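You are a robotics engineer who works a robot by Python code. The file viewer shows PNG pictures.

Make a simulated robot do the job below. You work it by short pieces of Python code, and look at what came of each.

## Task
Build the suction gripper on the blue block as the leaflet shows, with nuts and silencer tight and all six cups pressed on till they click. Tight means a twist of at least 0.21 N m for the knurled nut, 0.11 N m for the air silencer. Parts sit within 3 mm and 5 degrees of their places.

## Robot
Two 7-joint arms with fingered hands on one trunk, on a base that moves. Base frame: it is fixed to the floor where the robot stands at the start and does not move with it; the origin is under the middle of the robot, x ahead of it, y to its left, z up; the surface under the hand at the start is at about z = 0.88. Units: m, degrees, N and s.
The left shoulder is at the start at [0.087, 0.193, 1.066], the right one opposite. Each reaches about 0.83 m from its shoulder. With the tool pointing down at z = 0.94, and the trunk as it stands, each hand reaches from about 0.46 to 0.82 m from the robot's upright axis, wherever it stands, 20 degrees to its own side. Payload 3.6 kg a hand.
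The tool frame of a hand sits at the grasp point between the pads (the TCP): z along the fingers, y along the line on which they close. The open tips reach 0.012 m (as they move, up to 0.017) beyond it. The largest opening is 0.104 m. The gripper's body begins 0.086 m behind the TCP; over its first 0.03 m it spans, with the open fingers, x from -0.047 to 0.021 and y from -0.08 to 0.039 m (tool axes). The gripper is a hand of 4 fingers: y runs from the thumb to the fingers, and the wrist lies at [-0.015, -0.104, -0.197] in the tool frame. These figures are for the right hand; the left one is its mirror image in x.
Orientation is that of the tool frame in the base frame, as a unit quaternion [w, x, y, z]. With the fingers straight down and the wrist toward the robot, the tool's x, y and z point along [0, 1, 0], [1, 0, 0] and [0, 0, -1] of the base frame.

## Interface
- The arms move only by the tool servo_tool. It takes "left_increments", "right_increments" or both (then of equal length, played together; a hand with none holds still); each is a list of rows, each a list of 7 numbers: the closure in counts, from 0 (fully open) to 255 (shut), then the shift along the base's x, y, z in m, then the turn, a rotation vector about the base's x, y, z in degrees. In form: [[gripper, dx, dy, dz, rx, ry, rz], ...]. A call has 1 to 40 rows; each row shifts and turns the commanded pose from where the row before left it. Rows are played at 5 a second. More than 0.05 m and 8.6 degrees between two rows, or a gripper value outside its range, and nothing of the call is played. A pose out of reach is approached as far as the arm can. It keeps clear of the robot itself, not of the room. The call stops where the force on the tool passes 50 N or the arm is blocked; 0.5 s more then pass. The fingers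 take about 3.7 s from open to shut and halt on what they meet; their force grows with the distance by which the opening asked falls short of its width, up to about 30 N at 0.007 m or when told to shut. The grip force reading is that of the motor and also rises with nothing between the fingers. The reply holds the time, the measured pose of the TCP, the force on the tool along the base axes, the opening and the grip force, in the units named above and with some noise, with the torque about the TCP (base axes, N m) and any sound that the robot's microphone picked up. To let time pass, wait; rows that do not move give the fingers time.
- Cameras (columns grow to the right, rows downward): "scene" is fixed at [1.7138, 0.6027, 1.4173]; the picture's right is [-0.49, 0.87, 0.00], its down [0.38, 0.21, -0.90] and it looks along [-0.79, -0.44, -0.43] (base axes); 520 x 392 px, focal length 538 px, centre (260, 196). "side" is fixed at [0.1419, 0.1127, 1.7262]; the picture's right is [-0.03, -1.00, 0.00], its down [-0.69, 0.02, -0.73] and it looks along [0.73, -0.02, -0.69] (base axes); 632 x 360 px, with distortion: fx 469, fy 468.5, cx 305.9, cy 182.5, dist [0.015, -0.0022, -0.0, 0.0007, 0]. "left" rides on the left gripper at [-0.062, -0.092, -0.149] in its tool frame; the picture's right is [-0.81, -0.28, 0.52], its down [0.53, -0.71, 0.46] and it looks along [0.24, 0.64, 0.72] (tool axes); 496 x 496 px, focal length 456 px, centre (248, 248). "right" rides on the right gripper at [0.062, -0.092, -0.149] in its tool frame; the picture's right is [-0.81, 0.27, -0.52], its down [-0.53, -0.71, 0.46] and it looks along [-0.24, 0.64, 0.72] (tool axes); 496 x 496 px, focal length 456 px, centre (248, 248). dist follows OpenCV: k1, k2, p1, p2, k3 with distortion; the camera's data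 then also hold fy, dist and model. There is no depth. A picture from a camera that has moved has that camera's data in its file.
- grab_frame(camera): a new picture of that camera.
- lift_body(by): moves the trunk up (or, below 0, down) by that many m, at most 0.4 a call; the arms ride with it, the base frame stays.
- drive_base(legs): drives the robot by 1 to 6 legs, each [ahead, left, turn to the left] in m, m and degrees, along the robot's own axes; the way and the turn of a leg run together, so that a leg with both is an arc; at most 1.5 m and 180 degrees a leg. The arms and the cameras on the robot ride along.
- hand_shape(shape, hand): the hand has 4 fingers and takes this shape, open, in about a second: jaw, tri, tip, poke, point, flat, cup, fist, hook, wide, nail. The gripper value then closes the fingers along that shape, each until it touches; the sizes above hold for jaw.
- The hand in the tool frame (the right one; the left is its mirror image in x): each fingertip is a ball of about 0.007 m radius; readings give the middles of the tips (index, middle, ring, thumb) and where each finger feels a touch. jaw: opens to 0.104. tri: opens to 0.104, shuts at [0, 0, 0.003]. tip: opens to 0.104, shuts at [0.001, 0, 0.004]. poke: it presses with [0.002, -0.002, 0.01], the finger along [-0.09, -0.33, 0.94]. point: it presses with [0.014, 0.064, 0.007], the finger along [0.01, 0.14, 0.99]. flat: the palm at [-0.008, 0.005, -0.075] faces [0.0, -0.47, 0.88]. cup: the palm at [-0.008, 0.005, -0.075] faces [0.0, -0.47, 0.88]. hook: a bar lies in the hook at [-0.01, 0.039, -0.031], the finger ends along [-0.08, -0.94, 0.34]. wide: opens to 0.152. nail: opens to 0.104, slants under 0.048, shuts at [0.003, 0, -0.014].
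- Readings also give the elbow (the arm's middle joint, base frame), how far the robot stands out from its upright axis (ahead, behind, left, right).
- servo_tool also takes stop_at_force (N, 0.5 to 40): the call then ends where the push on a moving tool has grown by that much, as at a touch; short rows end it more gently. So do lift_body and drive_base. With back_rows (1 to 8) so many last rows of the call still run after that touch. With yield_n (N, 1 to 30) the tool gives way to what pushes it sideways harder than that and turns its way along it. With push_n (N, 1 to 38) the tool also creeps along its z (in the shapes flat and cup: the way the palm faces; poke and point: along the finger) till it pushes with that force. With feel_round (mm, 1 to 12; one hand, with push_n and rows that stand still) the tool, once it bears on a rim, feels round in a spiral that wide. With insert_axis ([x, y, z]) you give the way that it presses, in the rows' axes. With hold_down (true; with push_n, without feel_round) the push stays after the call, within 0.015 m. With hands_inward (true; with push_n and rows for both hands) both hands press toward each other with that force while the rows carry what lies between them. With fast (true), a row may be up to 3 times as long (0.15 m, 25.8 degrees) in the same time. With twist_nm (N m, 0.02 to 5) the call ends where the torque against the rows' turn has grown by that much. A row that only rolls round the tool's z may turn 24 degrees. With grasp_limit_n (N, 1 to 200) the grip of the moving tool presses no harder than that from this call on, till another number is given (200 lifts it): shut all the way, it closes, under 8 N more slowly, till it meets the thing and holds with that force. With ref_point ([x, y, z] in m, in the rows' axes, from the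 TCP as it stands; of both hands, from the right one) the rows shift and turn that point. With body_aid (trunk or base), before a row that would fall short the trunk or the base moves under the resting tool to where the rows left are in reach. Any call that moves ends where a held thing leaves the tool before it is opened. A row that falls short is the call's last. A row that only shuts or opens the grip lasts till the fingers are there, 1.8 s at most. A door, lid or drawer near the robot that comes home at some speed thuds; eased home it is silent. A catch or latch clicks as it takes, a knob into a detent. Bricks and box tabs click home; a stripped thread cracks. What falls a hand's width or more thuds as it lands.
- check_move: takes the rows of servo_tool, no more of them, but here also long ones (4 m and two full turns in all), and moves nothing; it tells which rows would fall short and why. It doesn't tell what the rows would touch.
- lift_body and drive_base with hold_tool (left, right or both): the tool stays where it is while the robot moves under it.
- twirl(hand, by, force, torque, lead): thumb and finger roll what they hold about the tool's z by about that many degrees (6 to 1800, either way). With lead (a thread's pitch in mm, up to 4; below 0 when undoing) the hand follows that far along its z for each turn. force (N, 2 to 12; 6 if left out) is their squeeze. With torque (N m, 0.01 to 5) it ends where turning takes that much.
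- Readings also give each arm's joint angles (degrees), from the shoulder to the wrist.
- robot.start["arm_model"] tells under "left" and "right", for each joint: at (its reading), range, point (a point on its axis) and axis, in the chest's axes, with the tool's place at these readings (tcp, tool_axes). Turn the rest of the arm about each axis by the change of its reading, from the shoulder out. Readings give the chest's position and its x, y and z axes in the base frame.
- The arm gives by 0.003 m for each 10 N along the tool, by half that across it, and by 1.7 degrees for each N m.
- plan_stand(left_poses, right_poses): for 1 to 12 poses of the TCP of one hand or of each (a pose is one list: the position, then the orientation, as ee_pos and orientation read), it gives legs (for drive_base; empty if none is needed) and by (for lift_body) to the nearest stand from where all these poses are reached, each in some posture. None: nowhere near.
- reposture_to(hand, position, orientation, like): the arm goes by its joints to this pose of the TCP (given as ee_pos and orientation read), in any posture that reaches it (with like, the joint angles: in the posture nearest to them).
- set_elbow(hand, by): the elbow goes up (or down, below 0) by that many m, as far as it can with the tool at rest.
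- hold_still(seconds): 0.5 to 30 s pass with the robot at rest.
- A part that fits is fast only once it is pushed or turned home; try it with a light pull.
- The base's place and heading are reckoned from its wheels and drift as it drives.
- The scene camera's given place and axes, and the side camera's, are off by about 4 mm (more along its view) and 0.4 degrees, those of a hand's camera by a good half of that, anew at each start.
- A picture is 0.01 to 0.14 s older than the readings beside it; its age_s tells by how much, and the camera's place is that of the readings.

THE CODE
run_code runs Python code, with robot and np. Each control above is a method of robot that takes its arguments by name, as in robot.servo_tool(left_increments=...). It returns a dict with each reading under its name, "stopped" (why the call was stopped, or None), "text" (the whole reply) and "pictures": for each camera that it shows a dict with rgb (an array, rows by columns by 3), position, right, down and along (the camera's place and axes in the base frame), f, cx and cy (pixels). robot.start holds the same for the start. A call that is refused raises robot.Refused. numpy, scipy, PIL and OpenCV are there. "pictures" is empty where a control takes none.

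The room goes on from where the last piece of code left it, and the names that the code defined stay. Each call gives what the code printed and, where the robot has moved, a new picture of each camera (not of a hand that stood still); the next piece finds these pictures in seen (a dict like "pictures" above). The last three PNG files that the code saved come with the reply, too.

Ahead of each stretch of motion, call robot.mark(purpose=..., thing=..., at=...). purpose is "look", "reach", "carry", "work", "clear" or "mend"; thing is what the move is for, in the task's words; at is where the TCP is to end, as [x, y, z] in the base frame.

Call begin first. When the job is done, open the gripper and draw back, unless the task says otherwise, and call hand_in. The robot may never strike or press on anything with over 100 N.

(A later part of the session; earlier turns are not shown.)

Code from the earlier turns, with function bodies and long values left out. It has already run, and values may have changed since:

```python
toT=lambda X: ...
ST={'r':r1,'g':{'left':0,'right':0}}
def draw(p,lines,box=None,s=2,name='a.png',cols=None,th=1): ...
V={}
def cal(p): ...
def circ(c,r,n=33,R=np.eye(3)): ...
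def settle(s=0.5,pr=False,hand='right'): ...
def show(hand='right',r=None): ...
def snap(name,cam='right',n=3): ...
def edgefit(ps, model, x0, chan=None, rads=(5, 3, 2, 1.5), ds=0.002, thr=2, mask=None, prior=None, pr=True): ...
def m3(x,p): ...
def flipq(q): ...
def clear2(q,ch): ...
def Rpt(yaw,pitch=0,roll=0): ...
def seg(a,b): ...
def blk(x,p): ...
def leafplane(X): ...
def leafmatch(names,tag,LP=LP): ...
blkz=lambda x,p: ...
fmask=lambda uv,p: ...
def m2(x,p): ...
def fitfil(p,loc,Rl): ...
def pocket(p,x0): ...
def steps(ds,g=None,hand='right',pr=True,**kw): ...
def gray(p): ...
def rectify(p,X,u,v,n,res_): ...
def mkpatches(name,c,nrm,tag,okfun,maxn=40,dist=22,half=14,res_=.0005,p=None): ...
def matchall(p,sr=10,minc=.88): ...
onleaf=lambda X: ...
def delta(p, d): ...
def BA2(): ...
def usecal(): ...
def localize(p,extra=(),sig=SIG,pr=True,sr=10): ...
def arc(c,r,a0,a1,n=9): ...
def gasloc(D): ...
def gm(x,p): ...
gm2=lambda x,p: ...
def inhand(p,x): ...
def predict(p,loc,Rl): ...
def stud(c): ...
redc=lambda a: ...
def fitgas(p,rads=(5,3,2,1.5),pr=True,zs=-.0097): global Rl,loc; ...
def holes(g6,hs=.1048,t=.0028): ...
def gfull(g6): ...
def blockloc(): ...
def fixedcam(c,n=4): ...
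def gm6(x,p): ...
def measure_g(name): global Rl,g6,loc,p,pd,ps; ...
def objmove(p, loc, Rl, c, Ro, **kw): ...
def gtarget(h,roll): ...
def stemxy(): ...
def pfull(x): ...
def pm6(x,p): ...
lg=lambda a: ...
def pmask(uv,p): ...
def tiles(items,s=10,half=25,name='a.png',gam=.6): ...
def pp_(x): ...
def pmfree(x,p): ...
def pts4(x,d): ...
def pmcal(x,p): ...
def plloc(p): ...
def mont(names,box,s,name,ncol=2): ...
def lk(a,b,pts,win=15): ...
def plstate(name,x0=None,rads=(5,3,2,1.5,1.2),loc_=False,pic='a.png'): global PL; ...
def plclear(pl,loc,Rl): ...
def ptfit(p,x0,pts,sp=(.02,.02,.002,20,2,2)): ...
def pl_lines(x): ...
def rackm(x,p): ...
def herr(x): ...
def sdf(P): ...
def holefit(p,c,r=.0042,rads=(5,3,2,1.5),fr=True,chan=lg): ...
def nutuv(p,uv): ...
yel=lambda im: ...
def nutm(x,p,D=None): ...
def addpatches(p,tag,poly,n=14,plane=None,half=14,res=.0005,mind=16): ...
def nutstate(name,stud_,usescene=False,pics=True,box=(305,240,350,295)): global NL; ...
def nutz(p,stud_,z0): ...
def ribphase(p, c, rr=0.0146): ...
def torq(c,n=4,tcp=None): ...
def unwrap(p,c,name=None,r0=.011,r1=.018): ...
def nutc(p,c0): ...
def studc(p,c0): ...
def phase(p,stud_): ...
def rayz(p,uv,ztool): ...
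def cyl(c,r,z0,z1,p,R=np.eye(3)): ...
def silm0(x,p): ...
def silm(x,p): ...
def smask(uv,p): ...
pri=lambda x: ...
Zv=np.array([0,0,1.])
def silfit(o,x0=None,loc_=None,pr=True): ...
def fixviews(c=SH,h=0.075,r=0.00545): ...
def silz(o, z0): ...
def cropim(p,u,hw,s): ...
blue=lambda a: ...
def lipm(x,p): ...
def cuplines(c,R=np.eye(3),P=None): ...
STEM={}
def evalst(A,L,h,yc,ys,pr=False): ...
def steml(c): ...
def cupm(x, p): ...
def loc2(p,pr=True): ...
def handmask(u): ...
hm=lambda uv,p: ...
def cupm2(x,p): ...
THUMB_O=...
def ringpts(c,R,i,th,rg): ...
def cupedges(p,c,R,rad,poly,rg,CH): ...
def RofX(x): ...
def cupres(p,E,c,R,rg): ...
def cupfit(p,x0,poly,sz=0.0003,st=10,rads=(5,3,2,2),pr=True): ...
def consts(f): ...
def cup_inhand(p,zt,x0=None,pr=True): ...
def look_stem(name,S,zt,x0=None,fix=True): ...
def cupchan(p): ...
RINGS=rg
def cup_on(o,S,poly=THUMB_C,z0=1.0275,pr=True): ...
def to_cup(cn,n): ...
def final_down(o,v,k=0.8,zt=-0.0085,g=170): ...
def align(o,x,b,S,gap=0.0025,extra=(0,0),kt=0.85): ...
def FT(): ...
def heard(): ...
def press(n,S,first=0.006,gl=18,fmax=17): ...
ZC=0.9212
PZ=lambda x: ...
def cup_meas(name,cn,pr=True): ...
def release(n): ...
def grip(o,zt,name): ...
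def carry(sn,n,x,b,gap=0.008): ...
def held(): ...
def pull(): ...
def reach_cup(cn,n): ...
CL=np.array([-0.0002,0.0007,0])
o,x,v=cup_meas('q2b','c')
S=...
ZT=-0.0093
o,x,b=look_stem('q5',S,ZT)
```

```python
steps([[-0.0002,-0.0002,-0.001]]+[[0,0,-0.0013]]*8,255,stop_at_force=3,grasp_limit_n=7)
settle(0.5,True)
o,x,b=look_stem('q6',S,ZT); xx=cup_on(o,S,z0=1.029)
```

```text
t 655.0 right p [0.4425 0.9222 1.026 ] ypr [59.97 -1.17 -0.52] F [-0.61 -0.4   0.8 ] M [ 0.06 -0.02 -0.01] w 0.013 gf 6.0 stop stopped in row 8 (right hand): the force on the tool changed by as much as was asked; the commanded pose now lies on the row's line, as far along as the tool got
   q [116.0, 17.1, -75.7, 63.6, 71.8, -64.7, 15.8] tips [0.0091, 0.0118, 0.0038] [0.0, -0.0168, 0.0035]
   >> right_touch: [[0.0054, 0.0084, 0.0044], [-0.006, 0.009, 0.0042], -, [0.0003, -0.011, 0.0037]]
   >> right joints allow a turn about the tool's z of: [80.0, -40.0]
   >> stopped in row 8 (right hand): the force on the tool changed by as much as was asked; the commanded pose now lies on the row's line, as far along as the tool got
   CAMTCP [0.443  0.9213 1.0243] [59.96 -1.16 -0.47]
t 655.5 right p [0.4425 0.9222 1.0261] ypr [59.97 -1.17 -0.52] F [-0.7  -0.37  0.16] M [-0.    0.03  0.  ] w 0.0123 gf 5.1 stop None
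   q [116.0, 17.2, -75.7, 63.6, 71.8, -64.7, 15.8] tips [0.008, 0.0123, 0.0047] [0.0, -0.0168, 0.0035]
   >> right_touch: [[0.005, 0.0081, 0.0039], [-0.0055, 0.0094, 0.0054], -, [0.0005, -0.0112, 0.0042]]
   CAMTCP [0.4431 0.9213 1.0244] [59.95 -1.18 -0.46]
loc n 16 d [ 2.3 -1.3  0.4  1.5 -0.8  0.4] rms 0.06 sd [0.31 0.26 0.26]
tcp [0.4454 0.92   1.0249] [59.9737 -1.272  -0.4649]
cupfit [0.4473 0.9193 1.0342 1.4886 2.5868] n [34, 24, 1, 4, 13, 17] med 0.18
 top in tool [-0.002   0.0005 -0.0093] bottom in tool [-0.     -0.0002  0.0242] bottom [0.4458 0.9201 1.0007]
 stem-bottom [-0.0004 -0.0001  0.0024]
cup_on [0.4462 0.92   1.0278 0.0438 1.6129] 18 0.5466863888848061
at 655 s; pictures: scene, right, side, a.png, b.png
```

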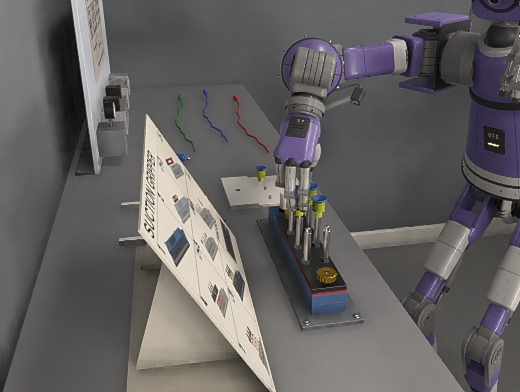

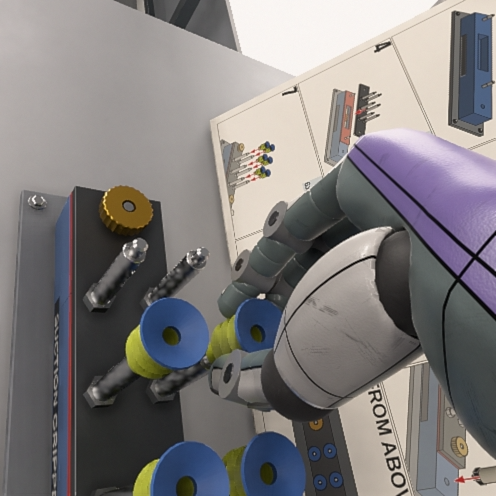

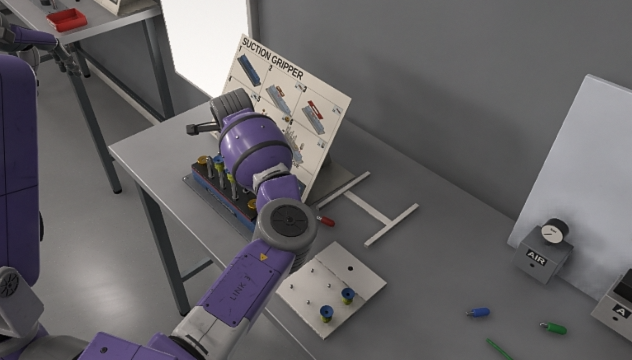

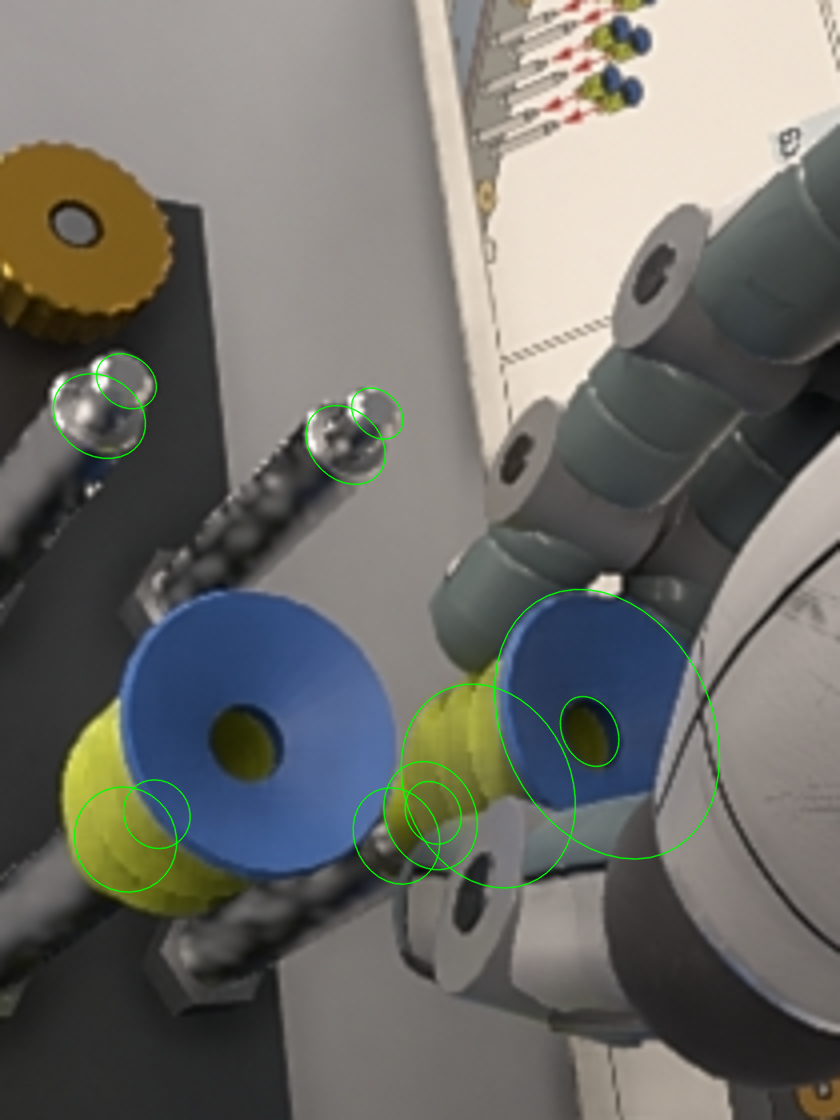

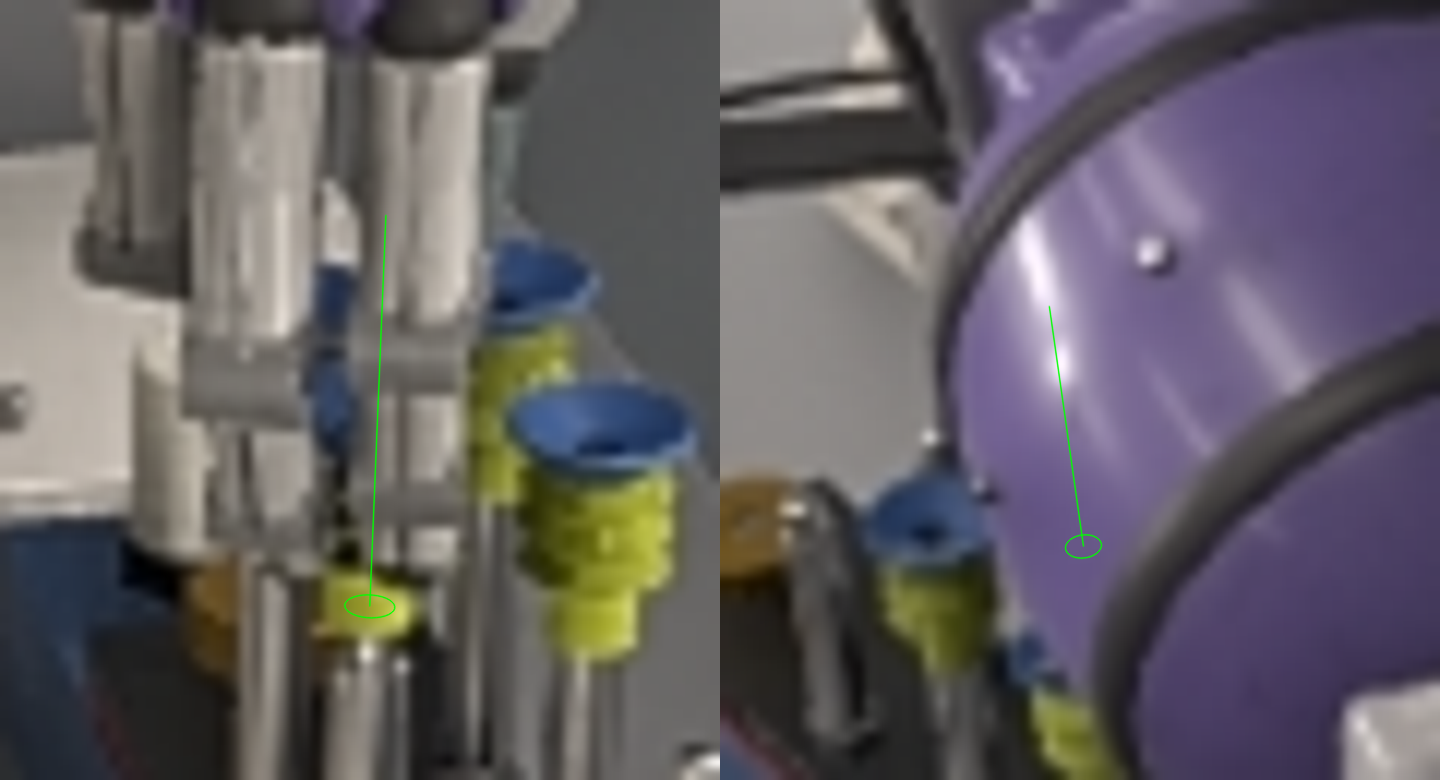

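```python
steps([[-0.0005,0.0002,0.001],[-0.0004,0.0002,0]],255); settle(0.5,True)
o,x,b=look_stem('q7',S,ZT,fix=False)
```

```text
t 655.9 right p [0.4427 0.9206 1.0255] ypr [59.97 -1.08 -0.59] F [0.14 0.01 1.2 ] M [ 0.02 -0.01 -0.01] w 0.0123 gf 4.8 stop None
   q [116.1, 17.2, -75.6, 63.6, 71.8, -64.8, 15.8] tips [0.008, 0.0123, 0.0047] [0.0, -0.0168, 0.0035]
   >> right_touch: [[0.005, 0.0076, 0.0038], [-0.0059, 0.0091, 0.0057], -, [-0.0002, -0.0104, 0.0041]]
   >> right joints allow a turn about the tool's z of: [80.0, -40.0]
   CAMTCP [0.4428 0.9215 1.0264] [59.98 -1.23 -0.53]
t 656.4 right p [0.4425 0.9207 1.0255] ypr [59.97 -1.08 -0.59] F [-0.03 -0.12  0.14] M [0.01 0.02 0.  ] w 0.0123 gf 5.2 stop None
   q [116.1, 17.2, -75.6, 63.6, 71.8, -64.8, 15.8] tips [0.008, 0.0123, 0.0047] [0.0, -0.0168, 0.0035]
   >> right_touch: [[0.0043, 0.0084, 0.0035], [-0.0061, 0.0085, 0.0052], -, [-0.0001, -0.0111, 0.0041]]
   CAMTCP [0.4427 0.9217 1.0264] [59.99 -1.24 -0.53]
loc n 16 d [ 2.5 -1.5 -0.4  0.3  0.2 -1.4] rms 3.18 sd [0.32 0.27 0.26]
tcp [0.4452 0.9202 1.026 ] [59.9074 -1.2515 -0.5098]
cupfit [0.4469 0.9195 1.0353 1.2909 1.9532] n [35, 24, 1, 4, 12, 17] med 0.24
 top in tool [-0.0018  0.0005 -0.0093] bottom in tool [-0.0002 -0.0002  0.0242] bottom [0.4457 0.9203 1.0019]
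 stem-bottom [-0.0004 -0.0002  0.0013]
at 656 s; pictures: scene, side, a.png
```

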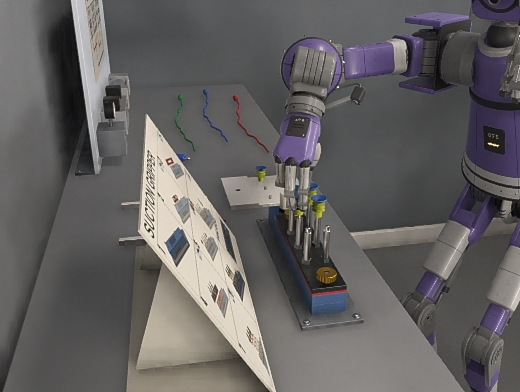

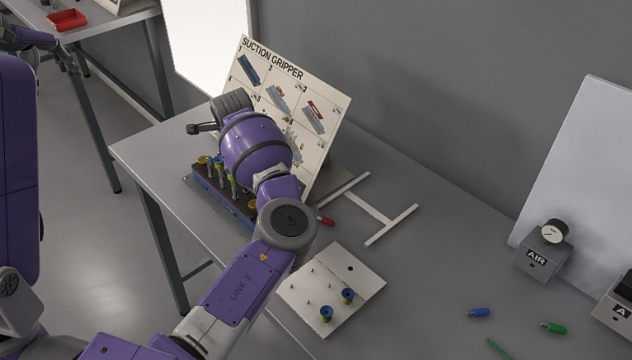

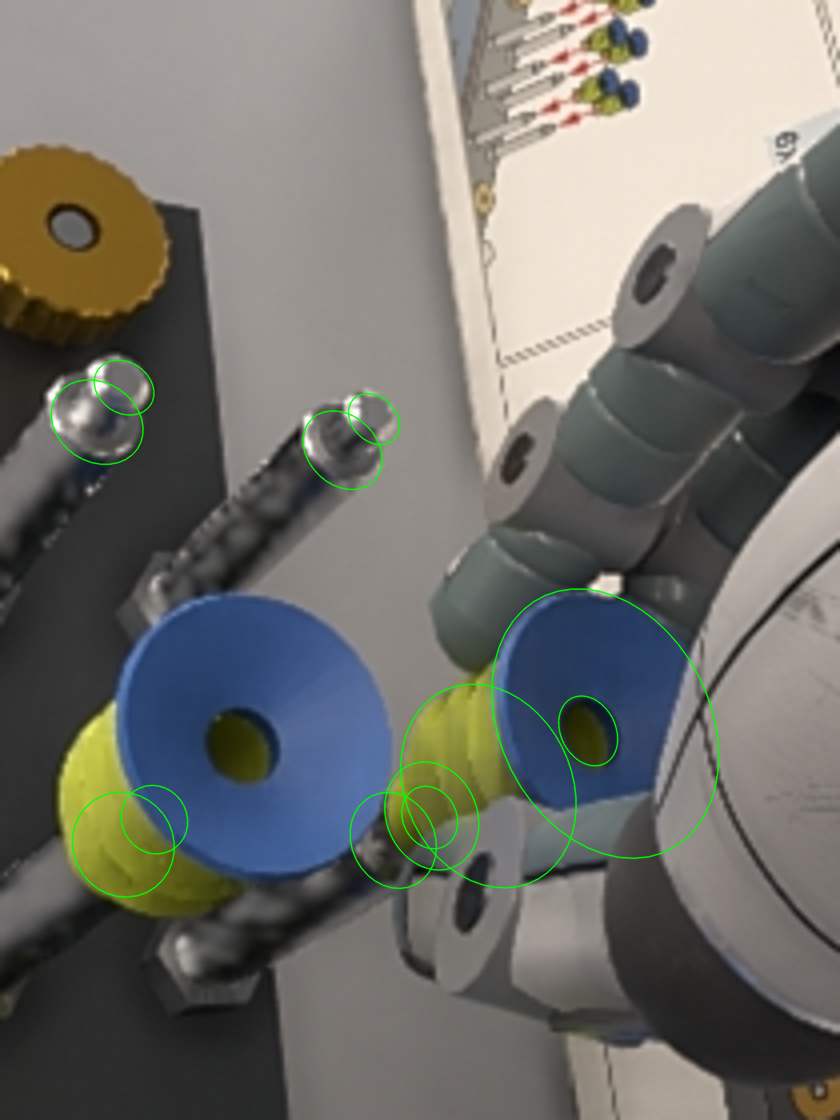

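```python
align(o,x,b,S,gap=-0.0013,extra=(0.0001,0.0002),kt=0.95)
o,x,b=look_stem('q8',S,ZT,fix=False)
if abs(x[3:]).max()<1.5 and np.linalg.norm((S-b)[:2])<0.0009:
    k=int(round((x[2]-1.0292)/0.0011))
    steps([[0,0,-0.0011]]*k,255,stop_at_force=4)
    settle(0.5,True)
    o,x,b=look_stem('q9',S,ZT)
```

```text
move [-0.001   0.0005 -0.0001] [-1.1313 -1.713  -0.    ]
loc n 15 d [ 2.6 -1.2  0.5  2.8 -0.2 -0.4] rms 0.07 sd [0.33 0.28 0.26]
tcp [0.4438 0.9211 1.0258] [59.9429 -1.0585 -2.4208]
cupfit [ 0.4453  0.9207  1.0351  0.1925 -0.3142] n [35, 24, 1, 4, 10, 5] med 0.18
 top in tool [-0.0019  0.0006 -0.0092] bottom in tool [-0.0006  0.0001  0.0242] bottom [0.4455 0.9208 1.0016]
 stem-bottom [-0.0001 -0.0008  0.0015]
t 659.3 right p [0.4404 0.9221 1.0202] ypr [60.05 -0.91 -2.37] F [ 0.14  0.01 -0.7 ] M [ 0.   -0.03 -0.02] w 0.0124 gf 4.7 stop None
   q [116.0, 17.0, -76.6, 65.0, 69.8, -65.0, 17.1] tips [0.008, 0.0123, 0.0047] [0.0, -0.0168, 0.0035]
   >> right_touch: [[0.0051, 0.0082, 0.0044], [-0.005, 0.0086, 0.0052], -, [-0.0015, -0.0105, 0.0041]]
   >> right joints allow a turn about the tool's z of: [80.0, -40.0]
   CAMTCP [0.4407 0.9209 1.0209] [60.03 -0.93 -2.36]
t 659.8 right p [0.4404 0.922  1.0202] ypr [60.05 -0.91 -2.37] F [ 0.13 -0.11  0.3 ] M [ 0.01  0.02 -0.01] w 0.0124 gf 4.9 stop None
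   q [116.0, 17.0, -76.6, 65.0, 69.8, -65.0, 17.1] tips [0.008, 0.0123, 0.0047] [0.0, -0.0168, 0.0035]
   >> right_touch: [[0.0053, 0.0079, 0.0036], [-0.006, 0.009, 0.0055], -, [-0.0002, -0.0113, 0.0034]]
   CAMTCP [0.4409 0.9209 1.0209] [60.02 -0.94 -2.36]
loc n 16 d [ 2.4 -0.6 -0.2  1.  -1.8 -1.5] rms 0.07 sd [0.32 0.26 0.25]
tcp [0.4433 0.9203 1.0207] [59.9343 -1.0395 -2.416 ]
cupfit [ 0.445   0.92    1.03   -0.0454 -0.1399] n [34, 24, 1, 4, 2, 1] med 0.17
 top in tool [-0.002   0.0008 -0.0092] bottom in tool [-0.0007  0.0002  0.0242] bottom [0.4451 0.9199 0.9965]
 stem-bottom [0.0002 0.0001 0.0067]
at 660 s; pictures: scene, right, side, a.png, b.png
```

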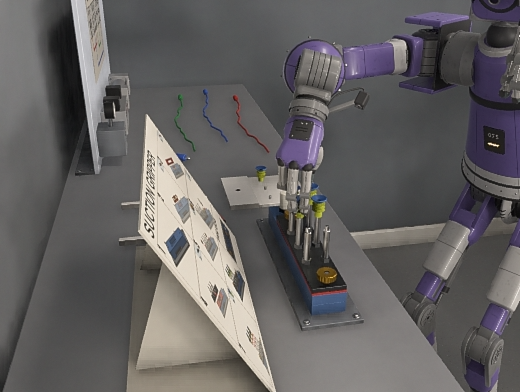

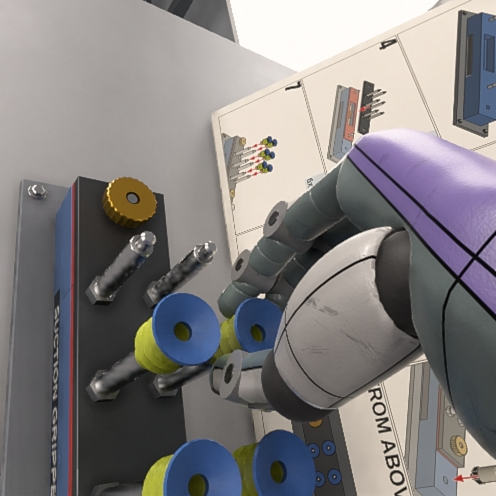

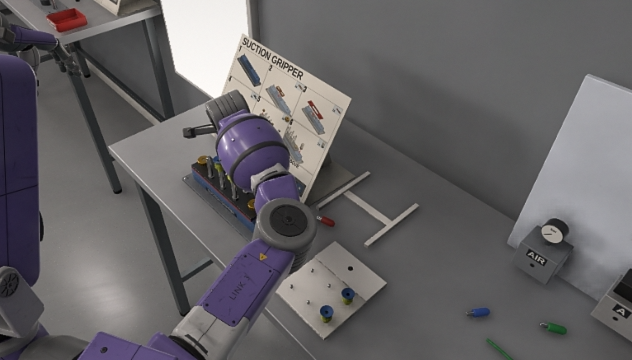

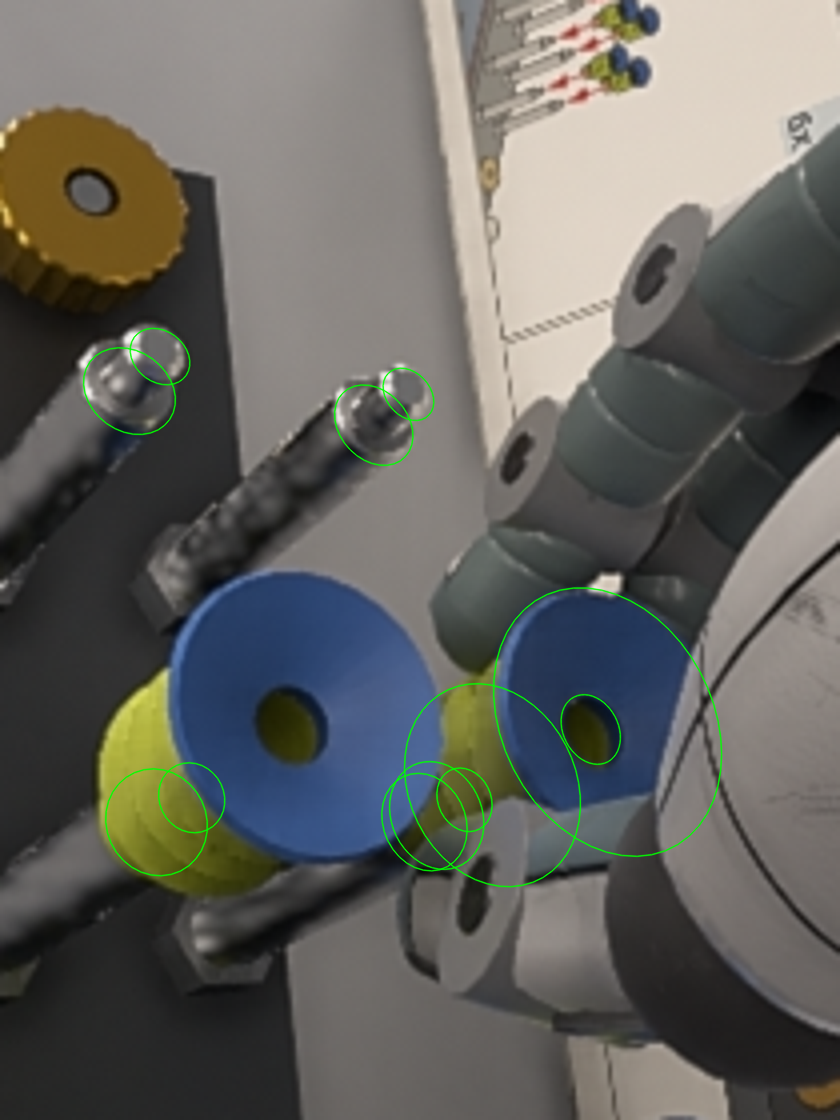

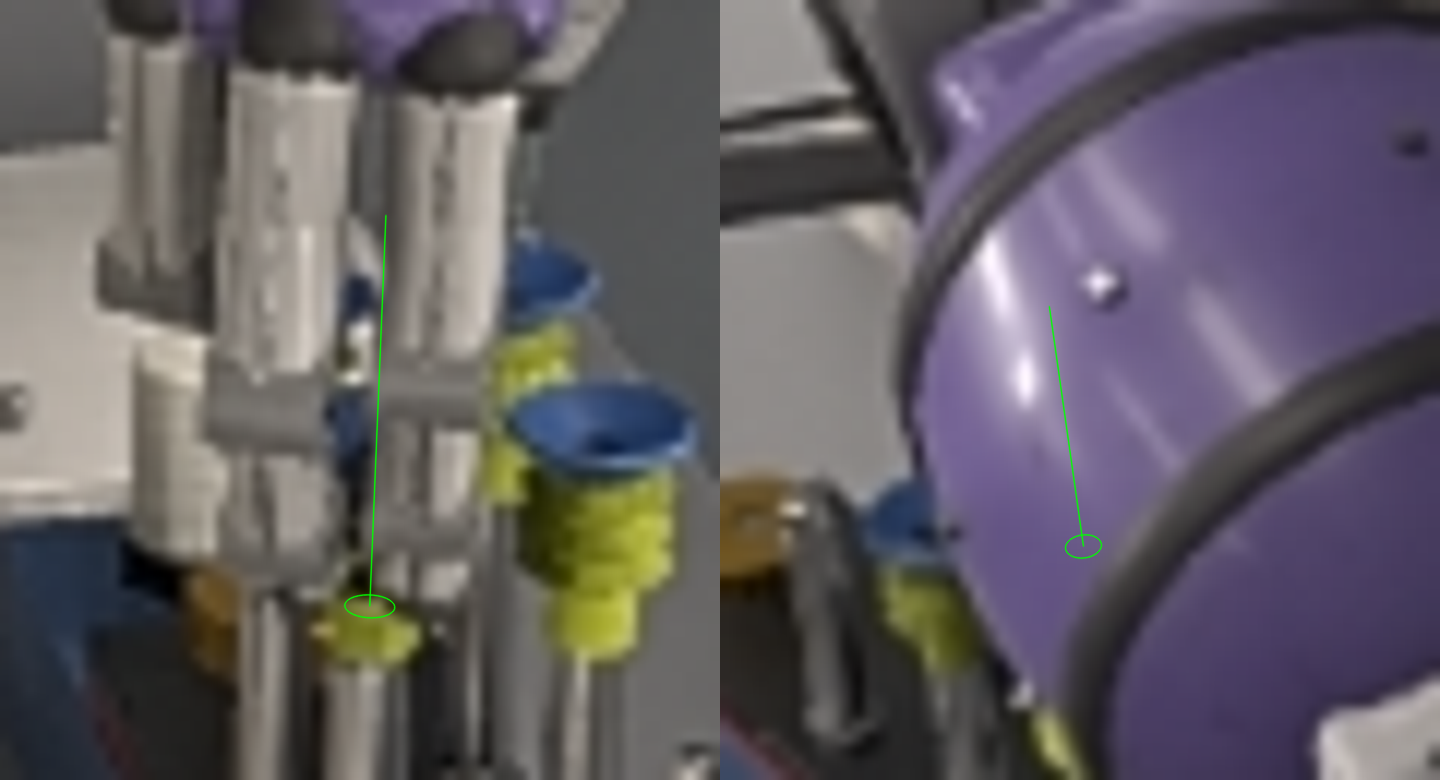

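```python
ok=press(4,S,first=0.0102)
if ok: print('holds',pull())
p=snap('q10'); o=loc2(p); t,R=o['tcp']; print(t); x=cup_on(o,S); print(R.T@(x[:3]-t)); show()
```

```text
10.2 [-1.6 -1.9 10.5] snap [-0.0008, -0.0145, 0.0027] None
pull 10.1 [-1.3  0.5 -4.3] None None
holds True
loc n 16 d [ 2.7 -0.5  0.8  2.7 -1.6  0.2] rms 0.07 sd [0.32 0.27 0.25]
[0.4435 0.9203 1.0186]
cup_on [ 0.445   0.9203  1.028  -0.4193 -0.6284] 66 0.20016717569668857
[-0.0018  0.0009 -0.0093]
t 663.5 right p [0.4401 0.9219 1.0184] ypr [60.05 -0.73 -2.51] F [-0.95 -0.17 -3.14] M [-0.01 -0.04 -0.02] w 0.0126 gf 9.1 stop None
   q [115.7, 17.0, -76.3, 65.0, 69.5, -65.0, 17.0] tips [0.0082, 0.0115, 0.0025] [-0.0004, -0.0157, 0.0026]
   >> right_touch: [[0.0062, 0.0081, 0.0032], [-0.006, 0.0085, 0.0049], -, [-0.0009, -0.0108, 0.003]]
   >> right joints allow a turn about the tool's z of: [80.0, -40.0]
   CAMTCP [0.4408 0.9209 1.0178] [59.98 -0.8  -2.4 ]
at 664 s; pictures: scene, side
```

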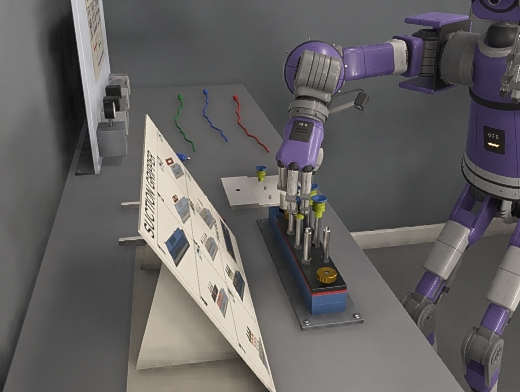

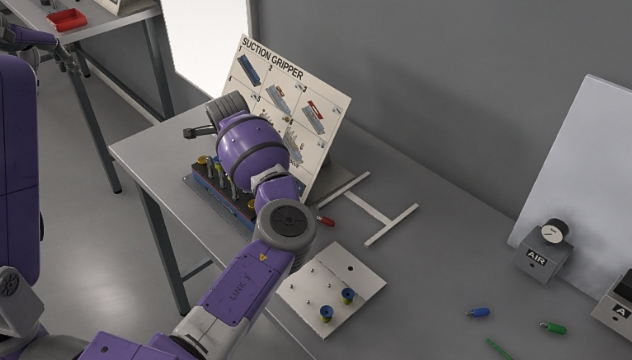

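```python
def cup_meas(name,cn,bias=0.00045,pr=True):
    o=snap(name); t,R=o['tcp']
    x=edgefit([o],cupm,np.r_[(t+R@CL)[:2],ZC,0,0],rads=(10,7,5,3,2),prior=PZ,mask=hm,pr=False)
    x=cupfit(o,x,THUMB_O,sz=1e-5,st=0.01,pr=False)
    xf=cupfit(o,x,THUMB_O,sz=0.005,st=0.01,pr=False)
    zr=toT(np.array(ST['r']['right_ee_pos']))[2]
    z=(ZC+(ZC+t[2]-zr)+2*(xf[2]+bias))/4
    x0=xf.copy(); x0[2]=z
    x=cupfit(o,x0,THUMB_O,sz=1e-5,st=0.01,pr=pr)
    v=R.T@(x[:3]-t); print('tcp',t,zr,'cup in tool',v,'free z',xf[2])
    draw(o,cuplines(x[:3],np.eye(3),[tuple(RINGS[i]) for i in (0,1,4,5)]),(160,240,330,450),4,'a.png')
    return o,x,v
release(4)
F=FT()
if np.linalg.norm(F)<2.5 and not ST['r'].get('right_touch'):
    reach_cup('f',5)
    o,x,v=cup_meas('u1','f',bias=0.0016)
```

```text
t 666.0 right p [0.4399 0.9219 1.0185] ypr [60.05 -0.82 -2.44] F [-0.06 -0.1  -0.61] M [-0.02  0.01  0.04] w 0.0364 gf 0.1 stop None
   q [115.6, 17.0, -76.3, 65.0, 69.4, -65.0, 17.1] tips [0.0094, 0.026, 0.0036] [-0.0009, -0.027, 0.003]
   >> right joints allow a turn about the tool's z of: [80.0, -40.0]
   CAMTCP [0.4406 0.921  1.0178] [59.95 -0.87 -2.4 ]
t 670.2 right p [0.3638 0.5183 0.9215] ypr [60.03 -0.16 -0.02] F [-0.02  0.28 -0.4 ] M [-0.01 -0.    0.03] w 0.0364 gf 0.0 stop None
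   q [92.9, 94.8, -76.1, 124.1, 86.0, -42.4, -1.2] tips [0.0094, 0.026, 0.0036] [-0.0009, -0.027, 0.003]
   >> right joints allow a turn about the tool's z of: [150.0, -180.0]
   CAMTCP [0.3646 0.5169 0.9206] [59.87 -0.08 -0.07]
cupfit [ 0.366   0.5174  0.9206  0.     -0.    ] n [58, 24, 0, 5, 15, 20] med 0.19
tcp [0.3647 0.5169 0.9212] 0.922 cup in tool [-0.0009  0.0011  0.0006] free z 0.9188282657236337
at 671 s; pictures: scene, right, side, a.png
```

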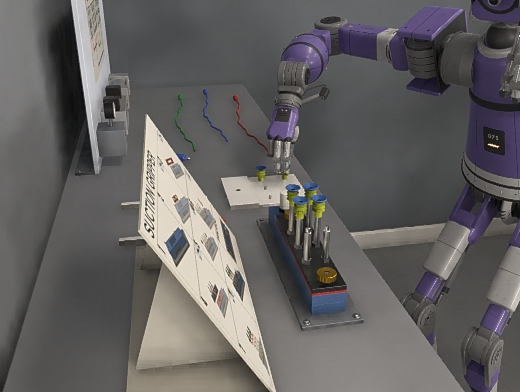

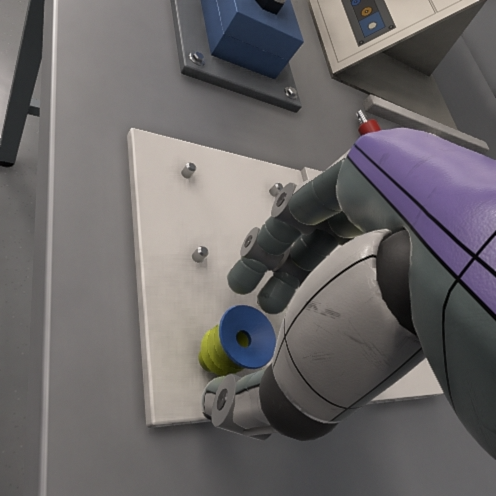

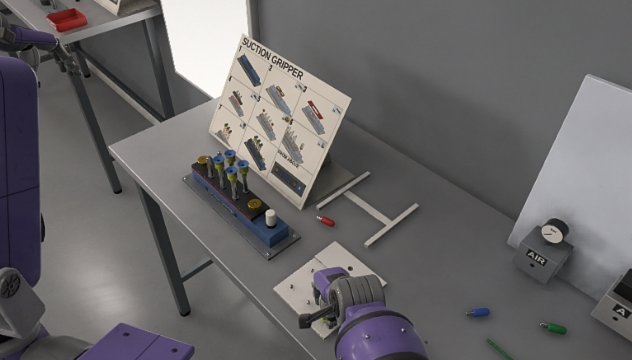

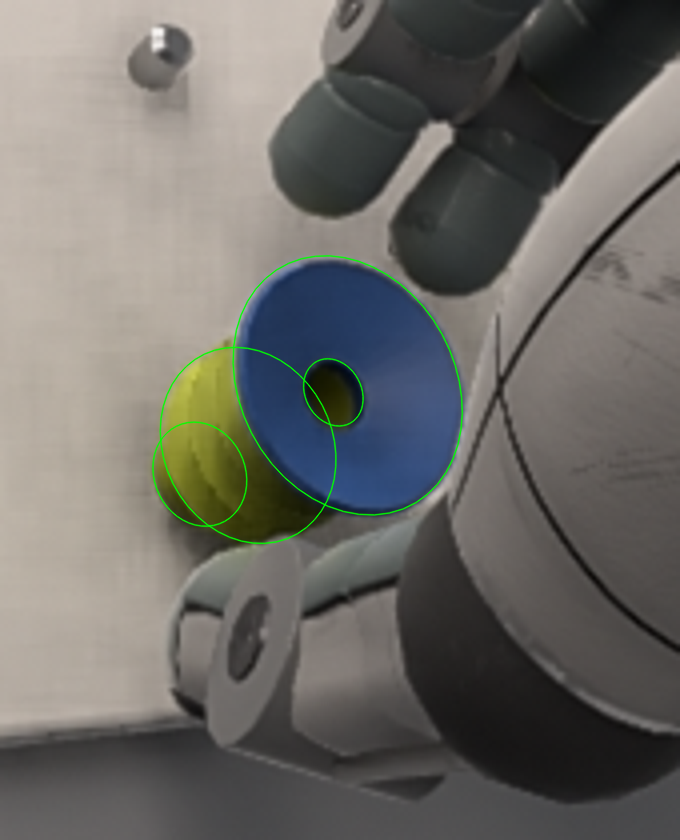

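```python
CL=np.array([-0.0002,0.0004,0])
final_down(o,v,k=0.5,zt=-0.0102,g=172)
o,x,v=cup_meas('u2','f')
if abs(v[0]-CL[0])<0.0016 and abs(v[1]-CL[1])<0.0018 and -0.0115<v[2]<-0.0075:
    ZT=v[2]; x,b=grip(o,ZT,'u3')
    if held() and abs(x[3:]).max()<4.5:
        S=STEM['fi']; carry('fi',5,x,b)
        o,x,b=look_stem('u4',S,ZT)
```

```text
cupfit [ 0.3666  0.5174  0.9209  0.     -0.0001] n [47, 24, 0, 6, 25, 27] med 0.2
tcp [0.3671 0.5167 0.9097] 0.9102 cup in tool [ 0.0007  0.0004 -0.0112] free z 0.9203421602877923
t 673.6 right p [0.3655 0.5181 0.9103] ypr [59.87 -0.07 -0.09] F [0.13 0.13 0.12] M [-0.01  0.01 -0.01] w 0.0145 gf 4.7 stop None
   q [91.7, 94.2, -77.1, 123.3, 84.8, -40.7, -1.2] tips [0.0096, 0.0144, 0.0042] [0.0002, -0.0162, 0.0033]
   >> right_touch: [[0.0062, 0.0103, 0.0033], [-0.006, 0.0091, 0.0032], -, [-0.0005, -0.0109, 0.0026]]
   >> right joints allow a turn about the tool's z of: [150.0, -180.0]
   CAMTCP [0.3671 0.5167 0.9097] [59.93 -0.04 -0.1 ]
cupfit [ 0.3674  0.5184  0.9209 -2.7875  0.7521] n [40, 24, 1, 4, 12, 16] med 0.21
 top in tool [ 0.0005  0.0017 -0.0112] bottom in tool [0.0001 0.     0.0223] bottom [0.367  0.5167 0.8874]
t 678.4 right p [0.4104 0.9696 1.0337] ypr [60.02 -2.19  0.77] F [0.  0.  0.4] M [ 0.03 -0.01 -0.01] w 0.0138 gf 6.0 stop None
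   q [116.4, 9.7, -74.5, 59.6, 69.0, -64.7, 19.5] tips [0.0089, 0.0131, 0.0037] [0.0, -0.0166, 0.0033]
   >> right_touch: [[0.0059, 0.0091, 0.0036], [-0.006, 0.0097, 0.0031], -, [0.0002, -0.0115, 0.0026]]
   >> right joints allow a turn about the tool's z of: [70.0, -40.0]
   CAMTCP [0.4104 0.9694 1.0336] [59.97 -2.27  0.6 ]
loc n 6 d [ 3.5 -1.   0.8  2.3 -0.8 -0.4] rms 0.1 sd [0.49 0.42 0.42]
tcp [0.414  0.9683 1.0348] [59.9393 -2.4388  0.6345]
cupfit [ 0.4138  0.9685  1.046   1.514  -0.7013] n [38, 24, 0, 3, 13, 15] med 0.18
 top in tool [ 0.0004  0.0005 -0.0111] bottom in tool [0.0002 0.0001 0.0224] bottom [0.4142 0.9694 1.0125]
 stem-bottom [-0.0003  0.0004 -0.0094]
at 679 s; pictures: scene, right, side, a.png, b.png
```

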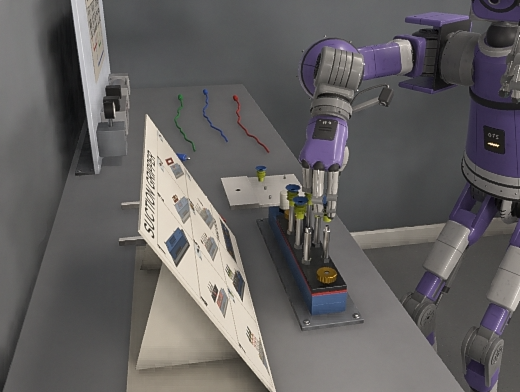

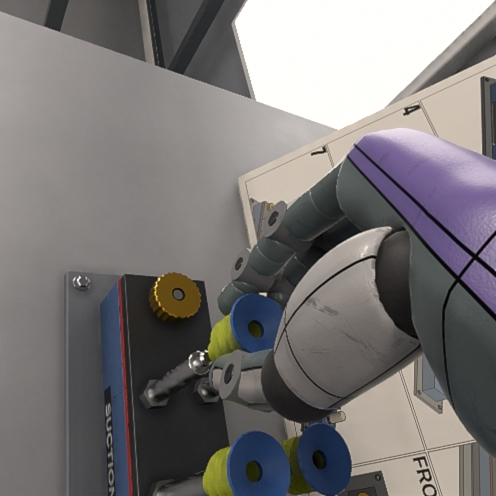

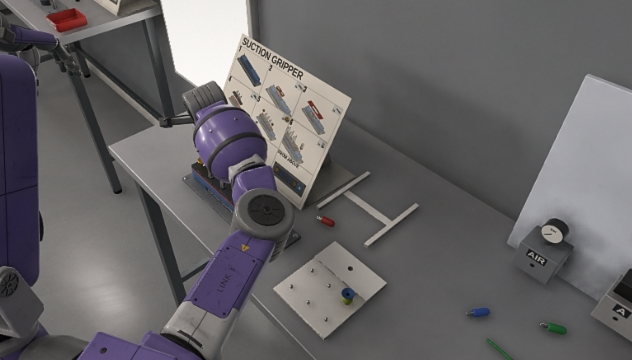

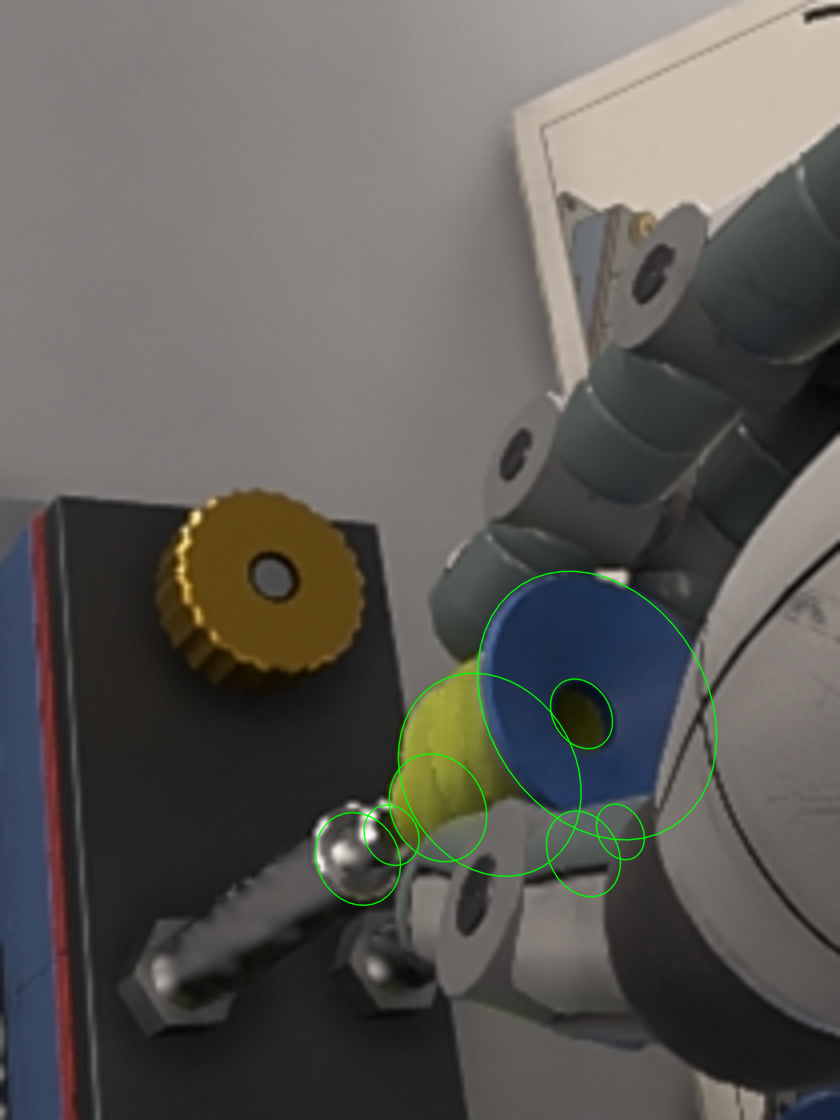

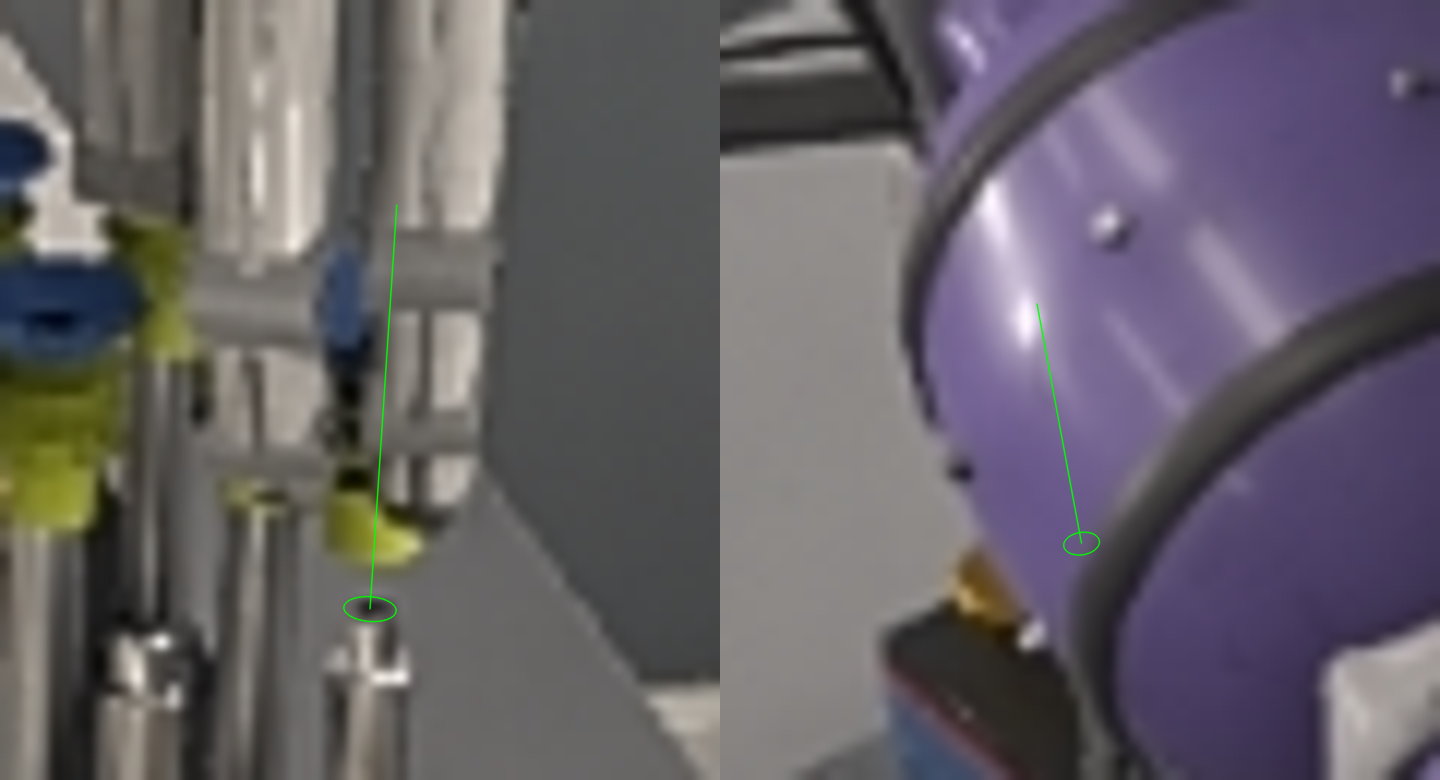

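```python
def steml(c): return [circ(c,0.00235),circ(c-Zv*0.0013,0.0035),circ(c-Zv*0.0095,0.0055)]
def stemm(x,p):
    c=np.r_[x[:2],0]
    pos=toT(np.array(p['position'])); d=(c-pos)[:2]; d/=np.linalg.norm(d); n=np.array([-d[1],d[0],0])
    return [seg(c+s*n*x[2]+Zv*0.960,c+s*n*x[2]+Zv*0.992) for s in (-1,1)]
def stemoff(o,S):
    pos=toT(np.array(o['position'])); d=(S-pos)[:2]; d/=np.linalg.norm(d)
    xs_=edgefit([o],stemm,np.r_[S[:2],0.0055],rads=(3,2,1.5),ds=0.001,prior=lambda x:np.array([np.dot(x[:2]-S[:2],d)/1e-5]))
    return xs_[:2]-S[:2]
print(stemoff(o,S))
for k,sn in (('c5','ni'),('c5','mi'),('c5','fi'),('e4','mi'),('e4','fi'),('q4','fi'),('q4','fo')):
    print(k,sn,stemoff(loc2(cal(V[k]),False),STEM[sn]))
draw(o,steml(S)+stemm(np.r_[S[:2],0.0055],o),(150,330,230,400),12,'a.png')
```

```text
fit [0.4138 0.97   0.0051] n 56 med 0.2
[-0.0001  0.0002]
fit [0.4133 0.8705 0.0051] n 54 med 0.12
c5 ni [ 0.0002 -0.0003]
fit [0.4131 0.9207 0.0055] n 59 med 0.13
c5 mi [-0.0004  0.0004]
fit [0.4132 0.9703 0.0053] n 63 med 0.24
c5 fi [-0.0008  0.0005]
fit [0.4135 0.9204 0.0051] n 64 med 0.19
e4 mi [-0.0001  0.0002]
fit [0.4136 0.9701 0.0051] n 42 med 0.22
e4 fi [-0.0004  0.0004]
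fit [0.4134 0.9702 0.0053] n 64 med 0.29
q4 fi [-0.0006  0.0004]
fit [0.4453 0.97   0.0054] n 60 med 0.11
q4 fo [-0.0004  0.0005]
at 679 s; pictures: a.png
```

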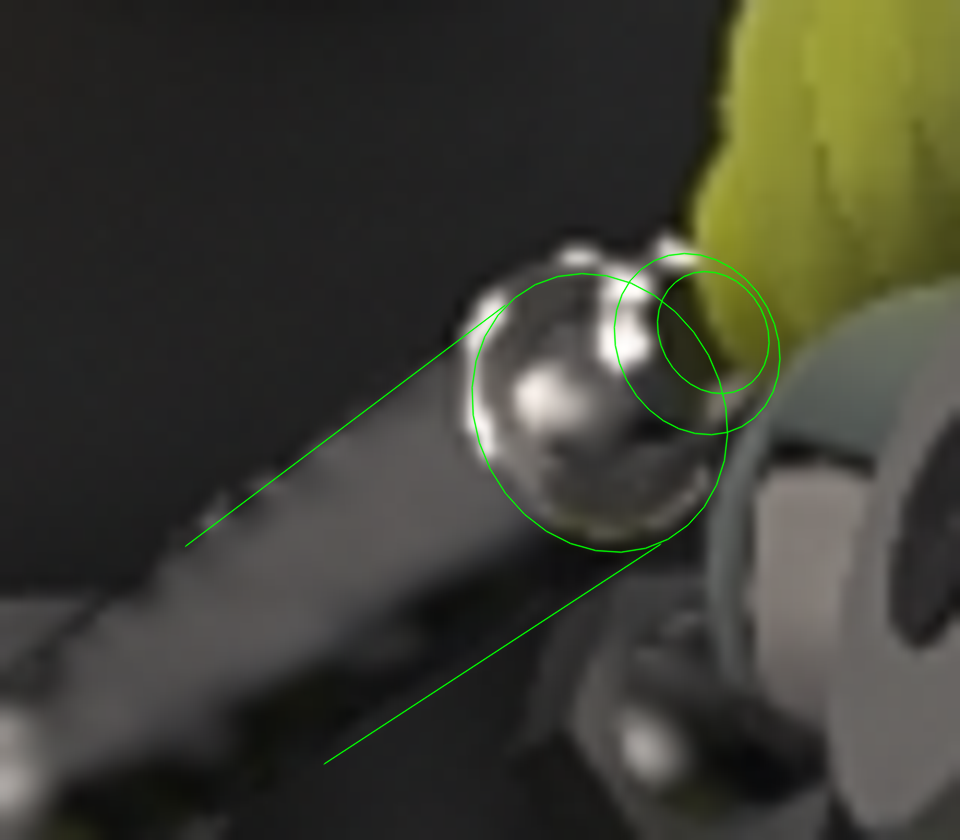

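```python
STEM['fi']=STEM['fi']+[-0.0002,0.0006,0]; STEM['fo']=STEM['fo']+[-0.0003,0.0006,0]; S=STEM['fi']
align(o,x,b,S,gap=0.003,extra=(0.0003,0.0))
o,x,b=look_stem('u5',S,ZT)
```

```text
move [ 0.0001  0.0014 -0.0063] [-1.2019  0.7236 -0.    ]
loc n 5 d [ 2.6 -0.7  0.2  1.4 -0.1 -0.2] rms 0.11 sd [0.48 0.42 0.41]
tcp [0.414  0.9696 1.0276] [59.9449 -1.3428  0.7744]
cupfit [ 0.4139  0.97    1.0387  1.0738 -0.1861] n [38, 24, 0, 3, 13, 14] med 0.13
 top in tool [ 0.0004  0.0005 -0.0112] bottom in tool [0.0002 0.0003 0.0223] bottom [0.414  0.9706 1.0052]
 stem-bottom [-0.0002 -0.0002 -0.0021]
at 680 s; pictures: scene, right, side, a.png, b.png
```

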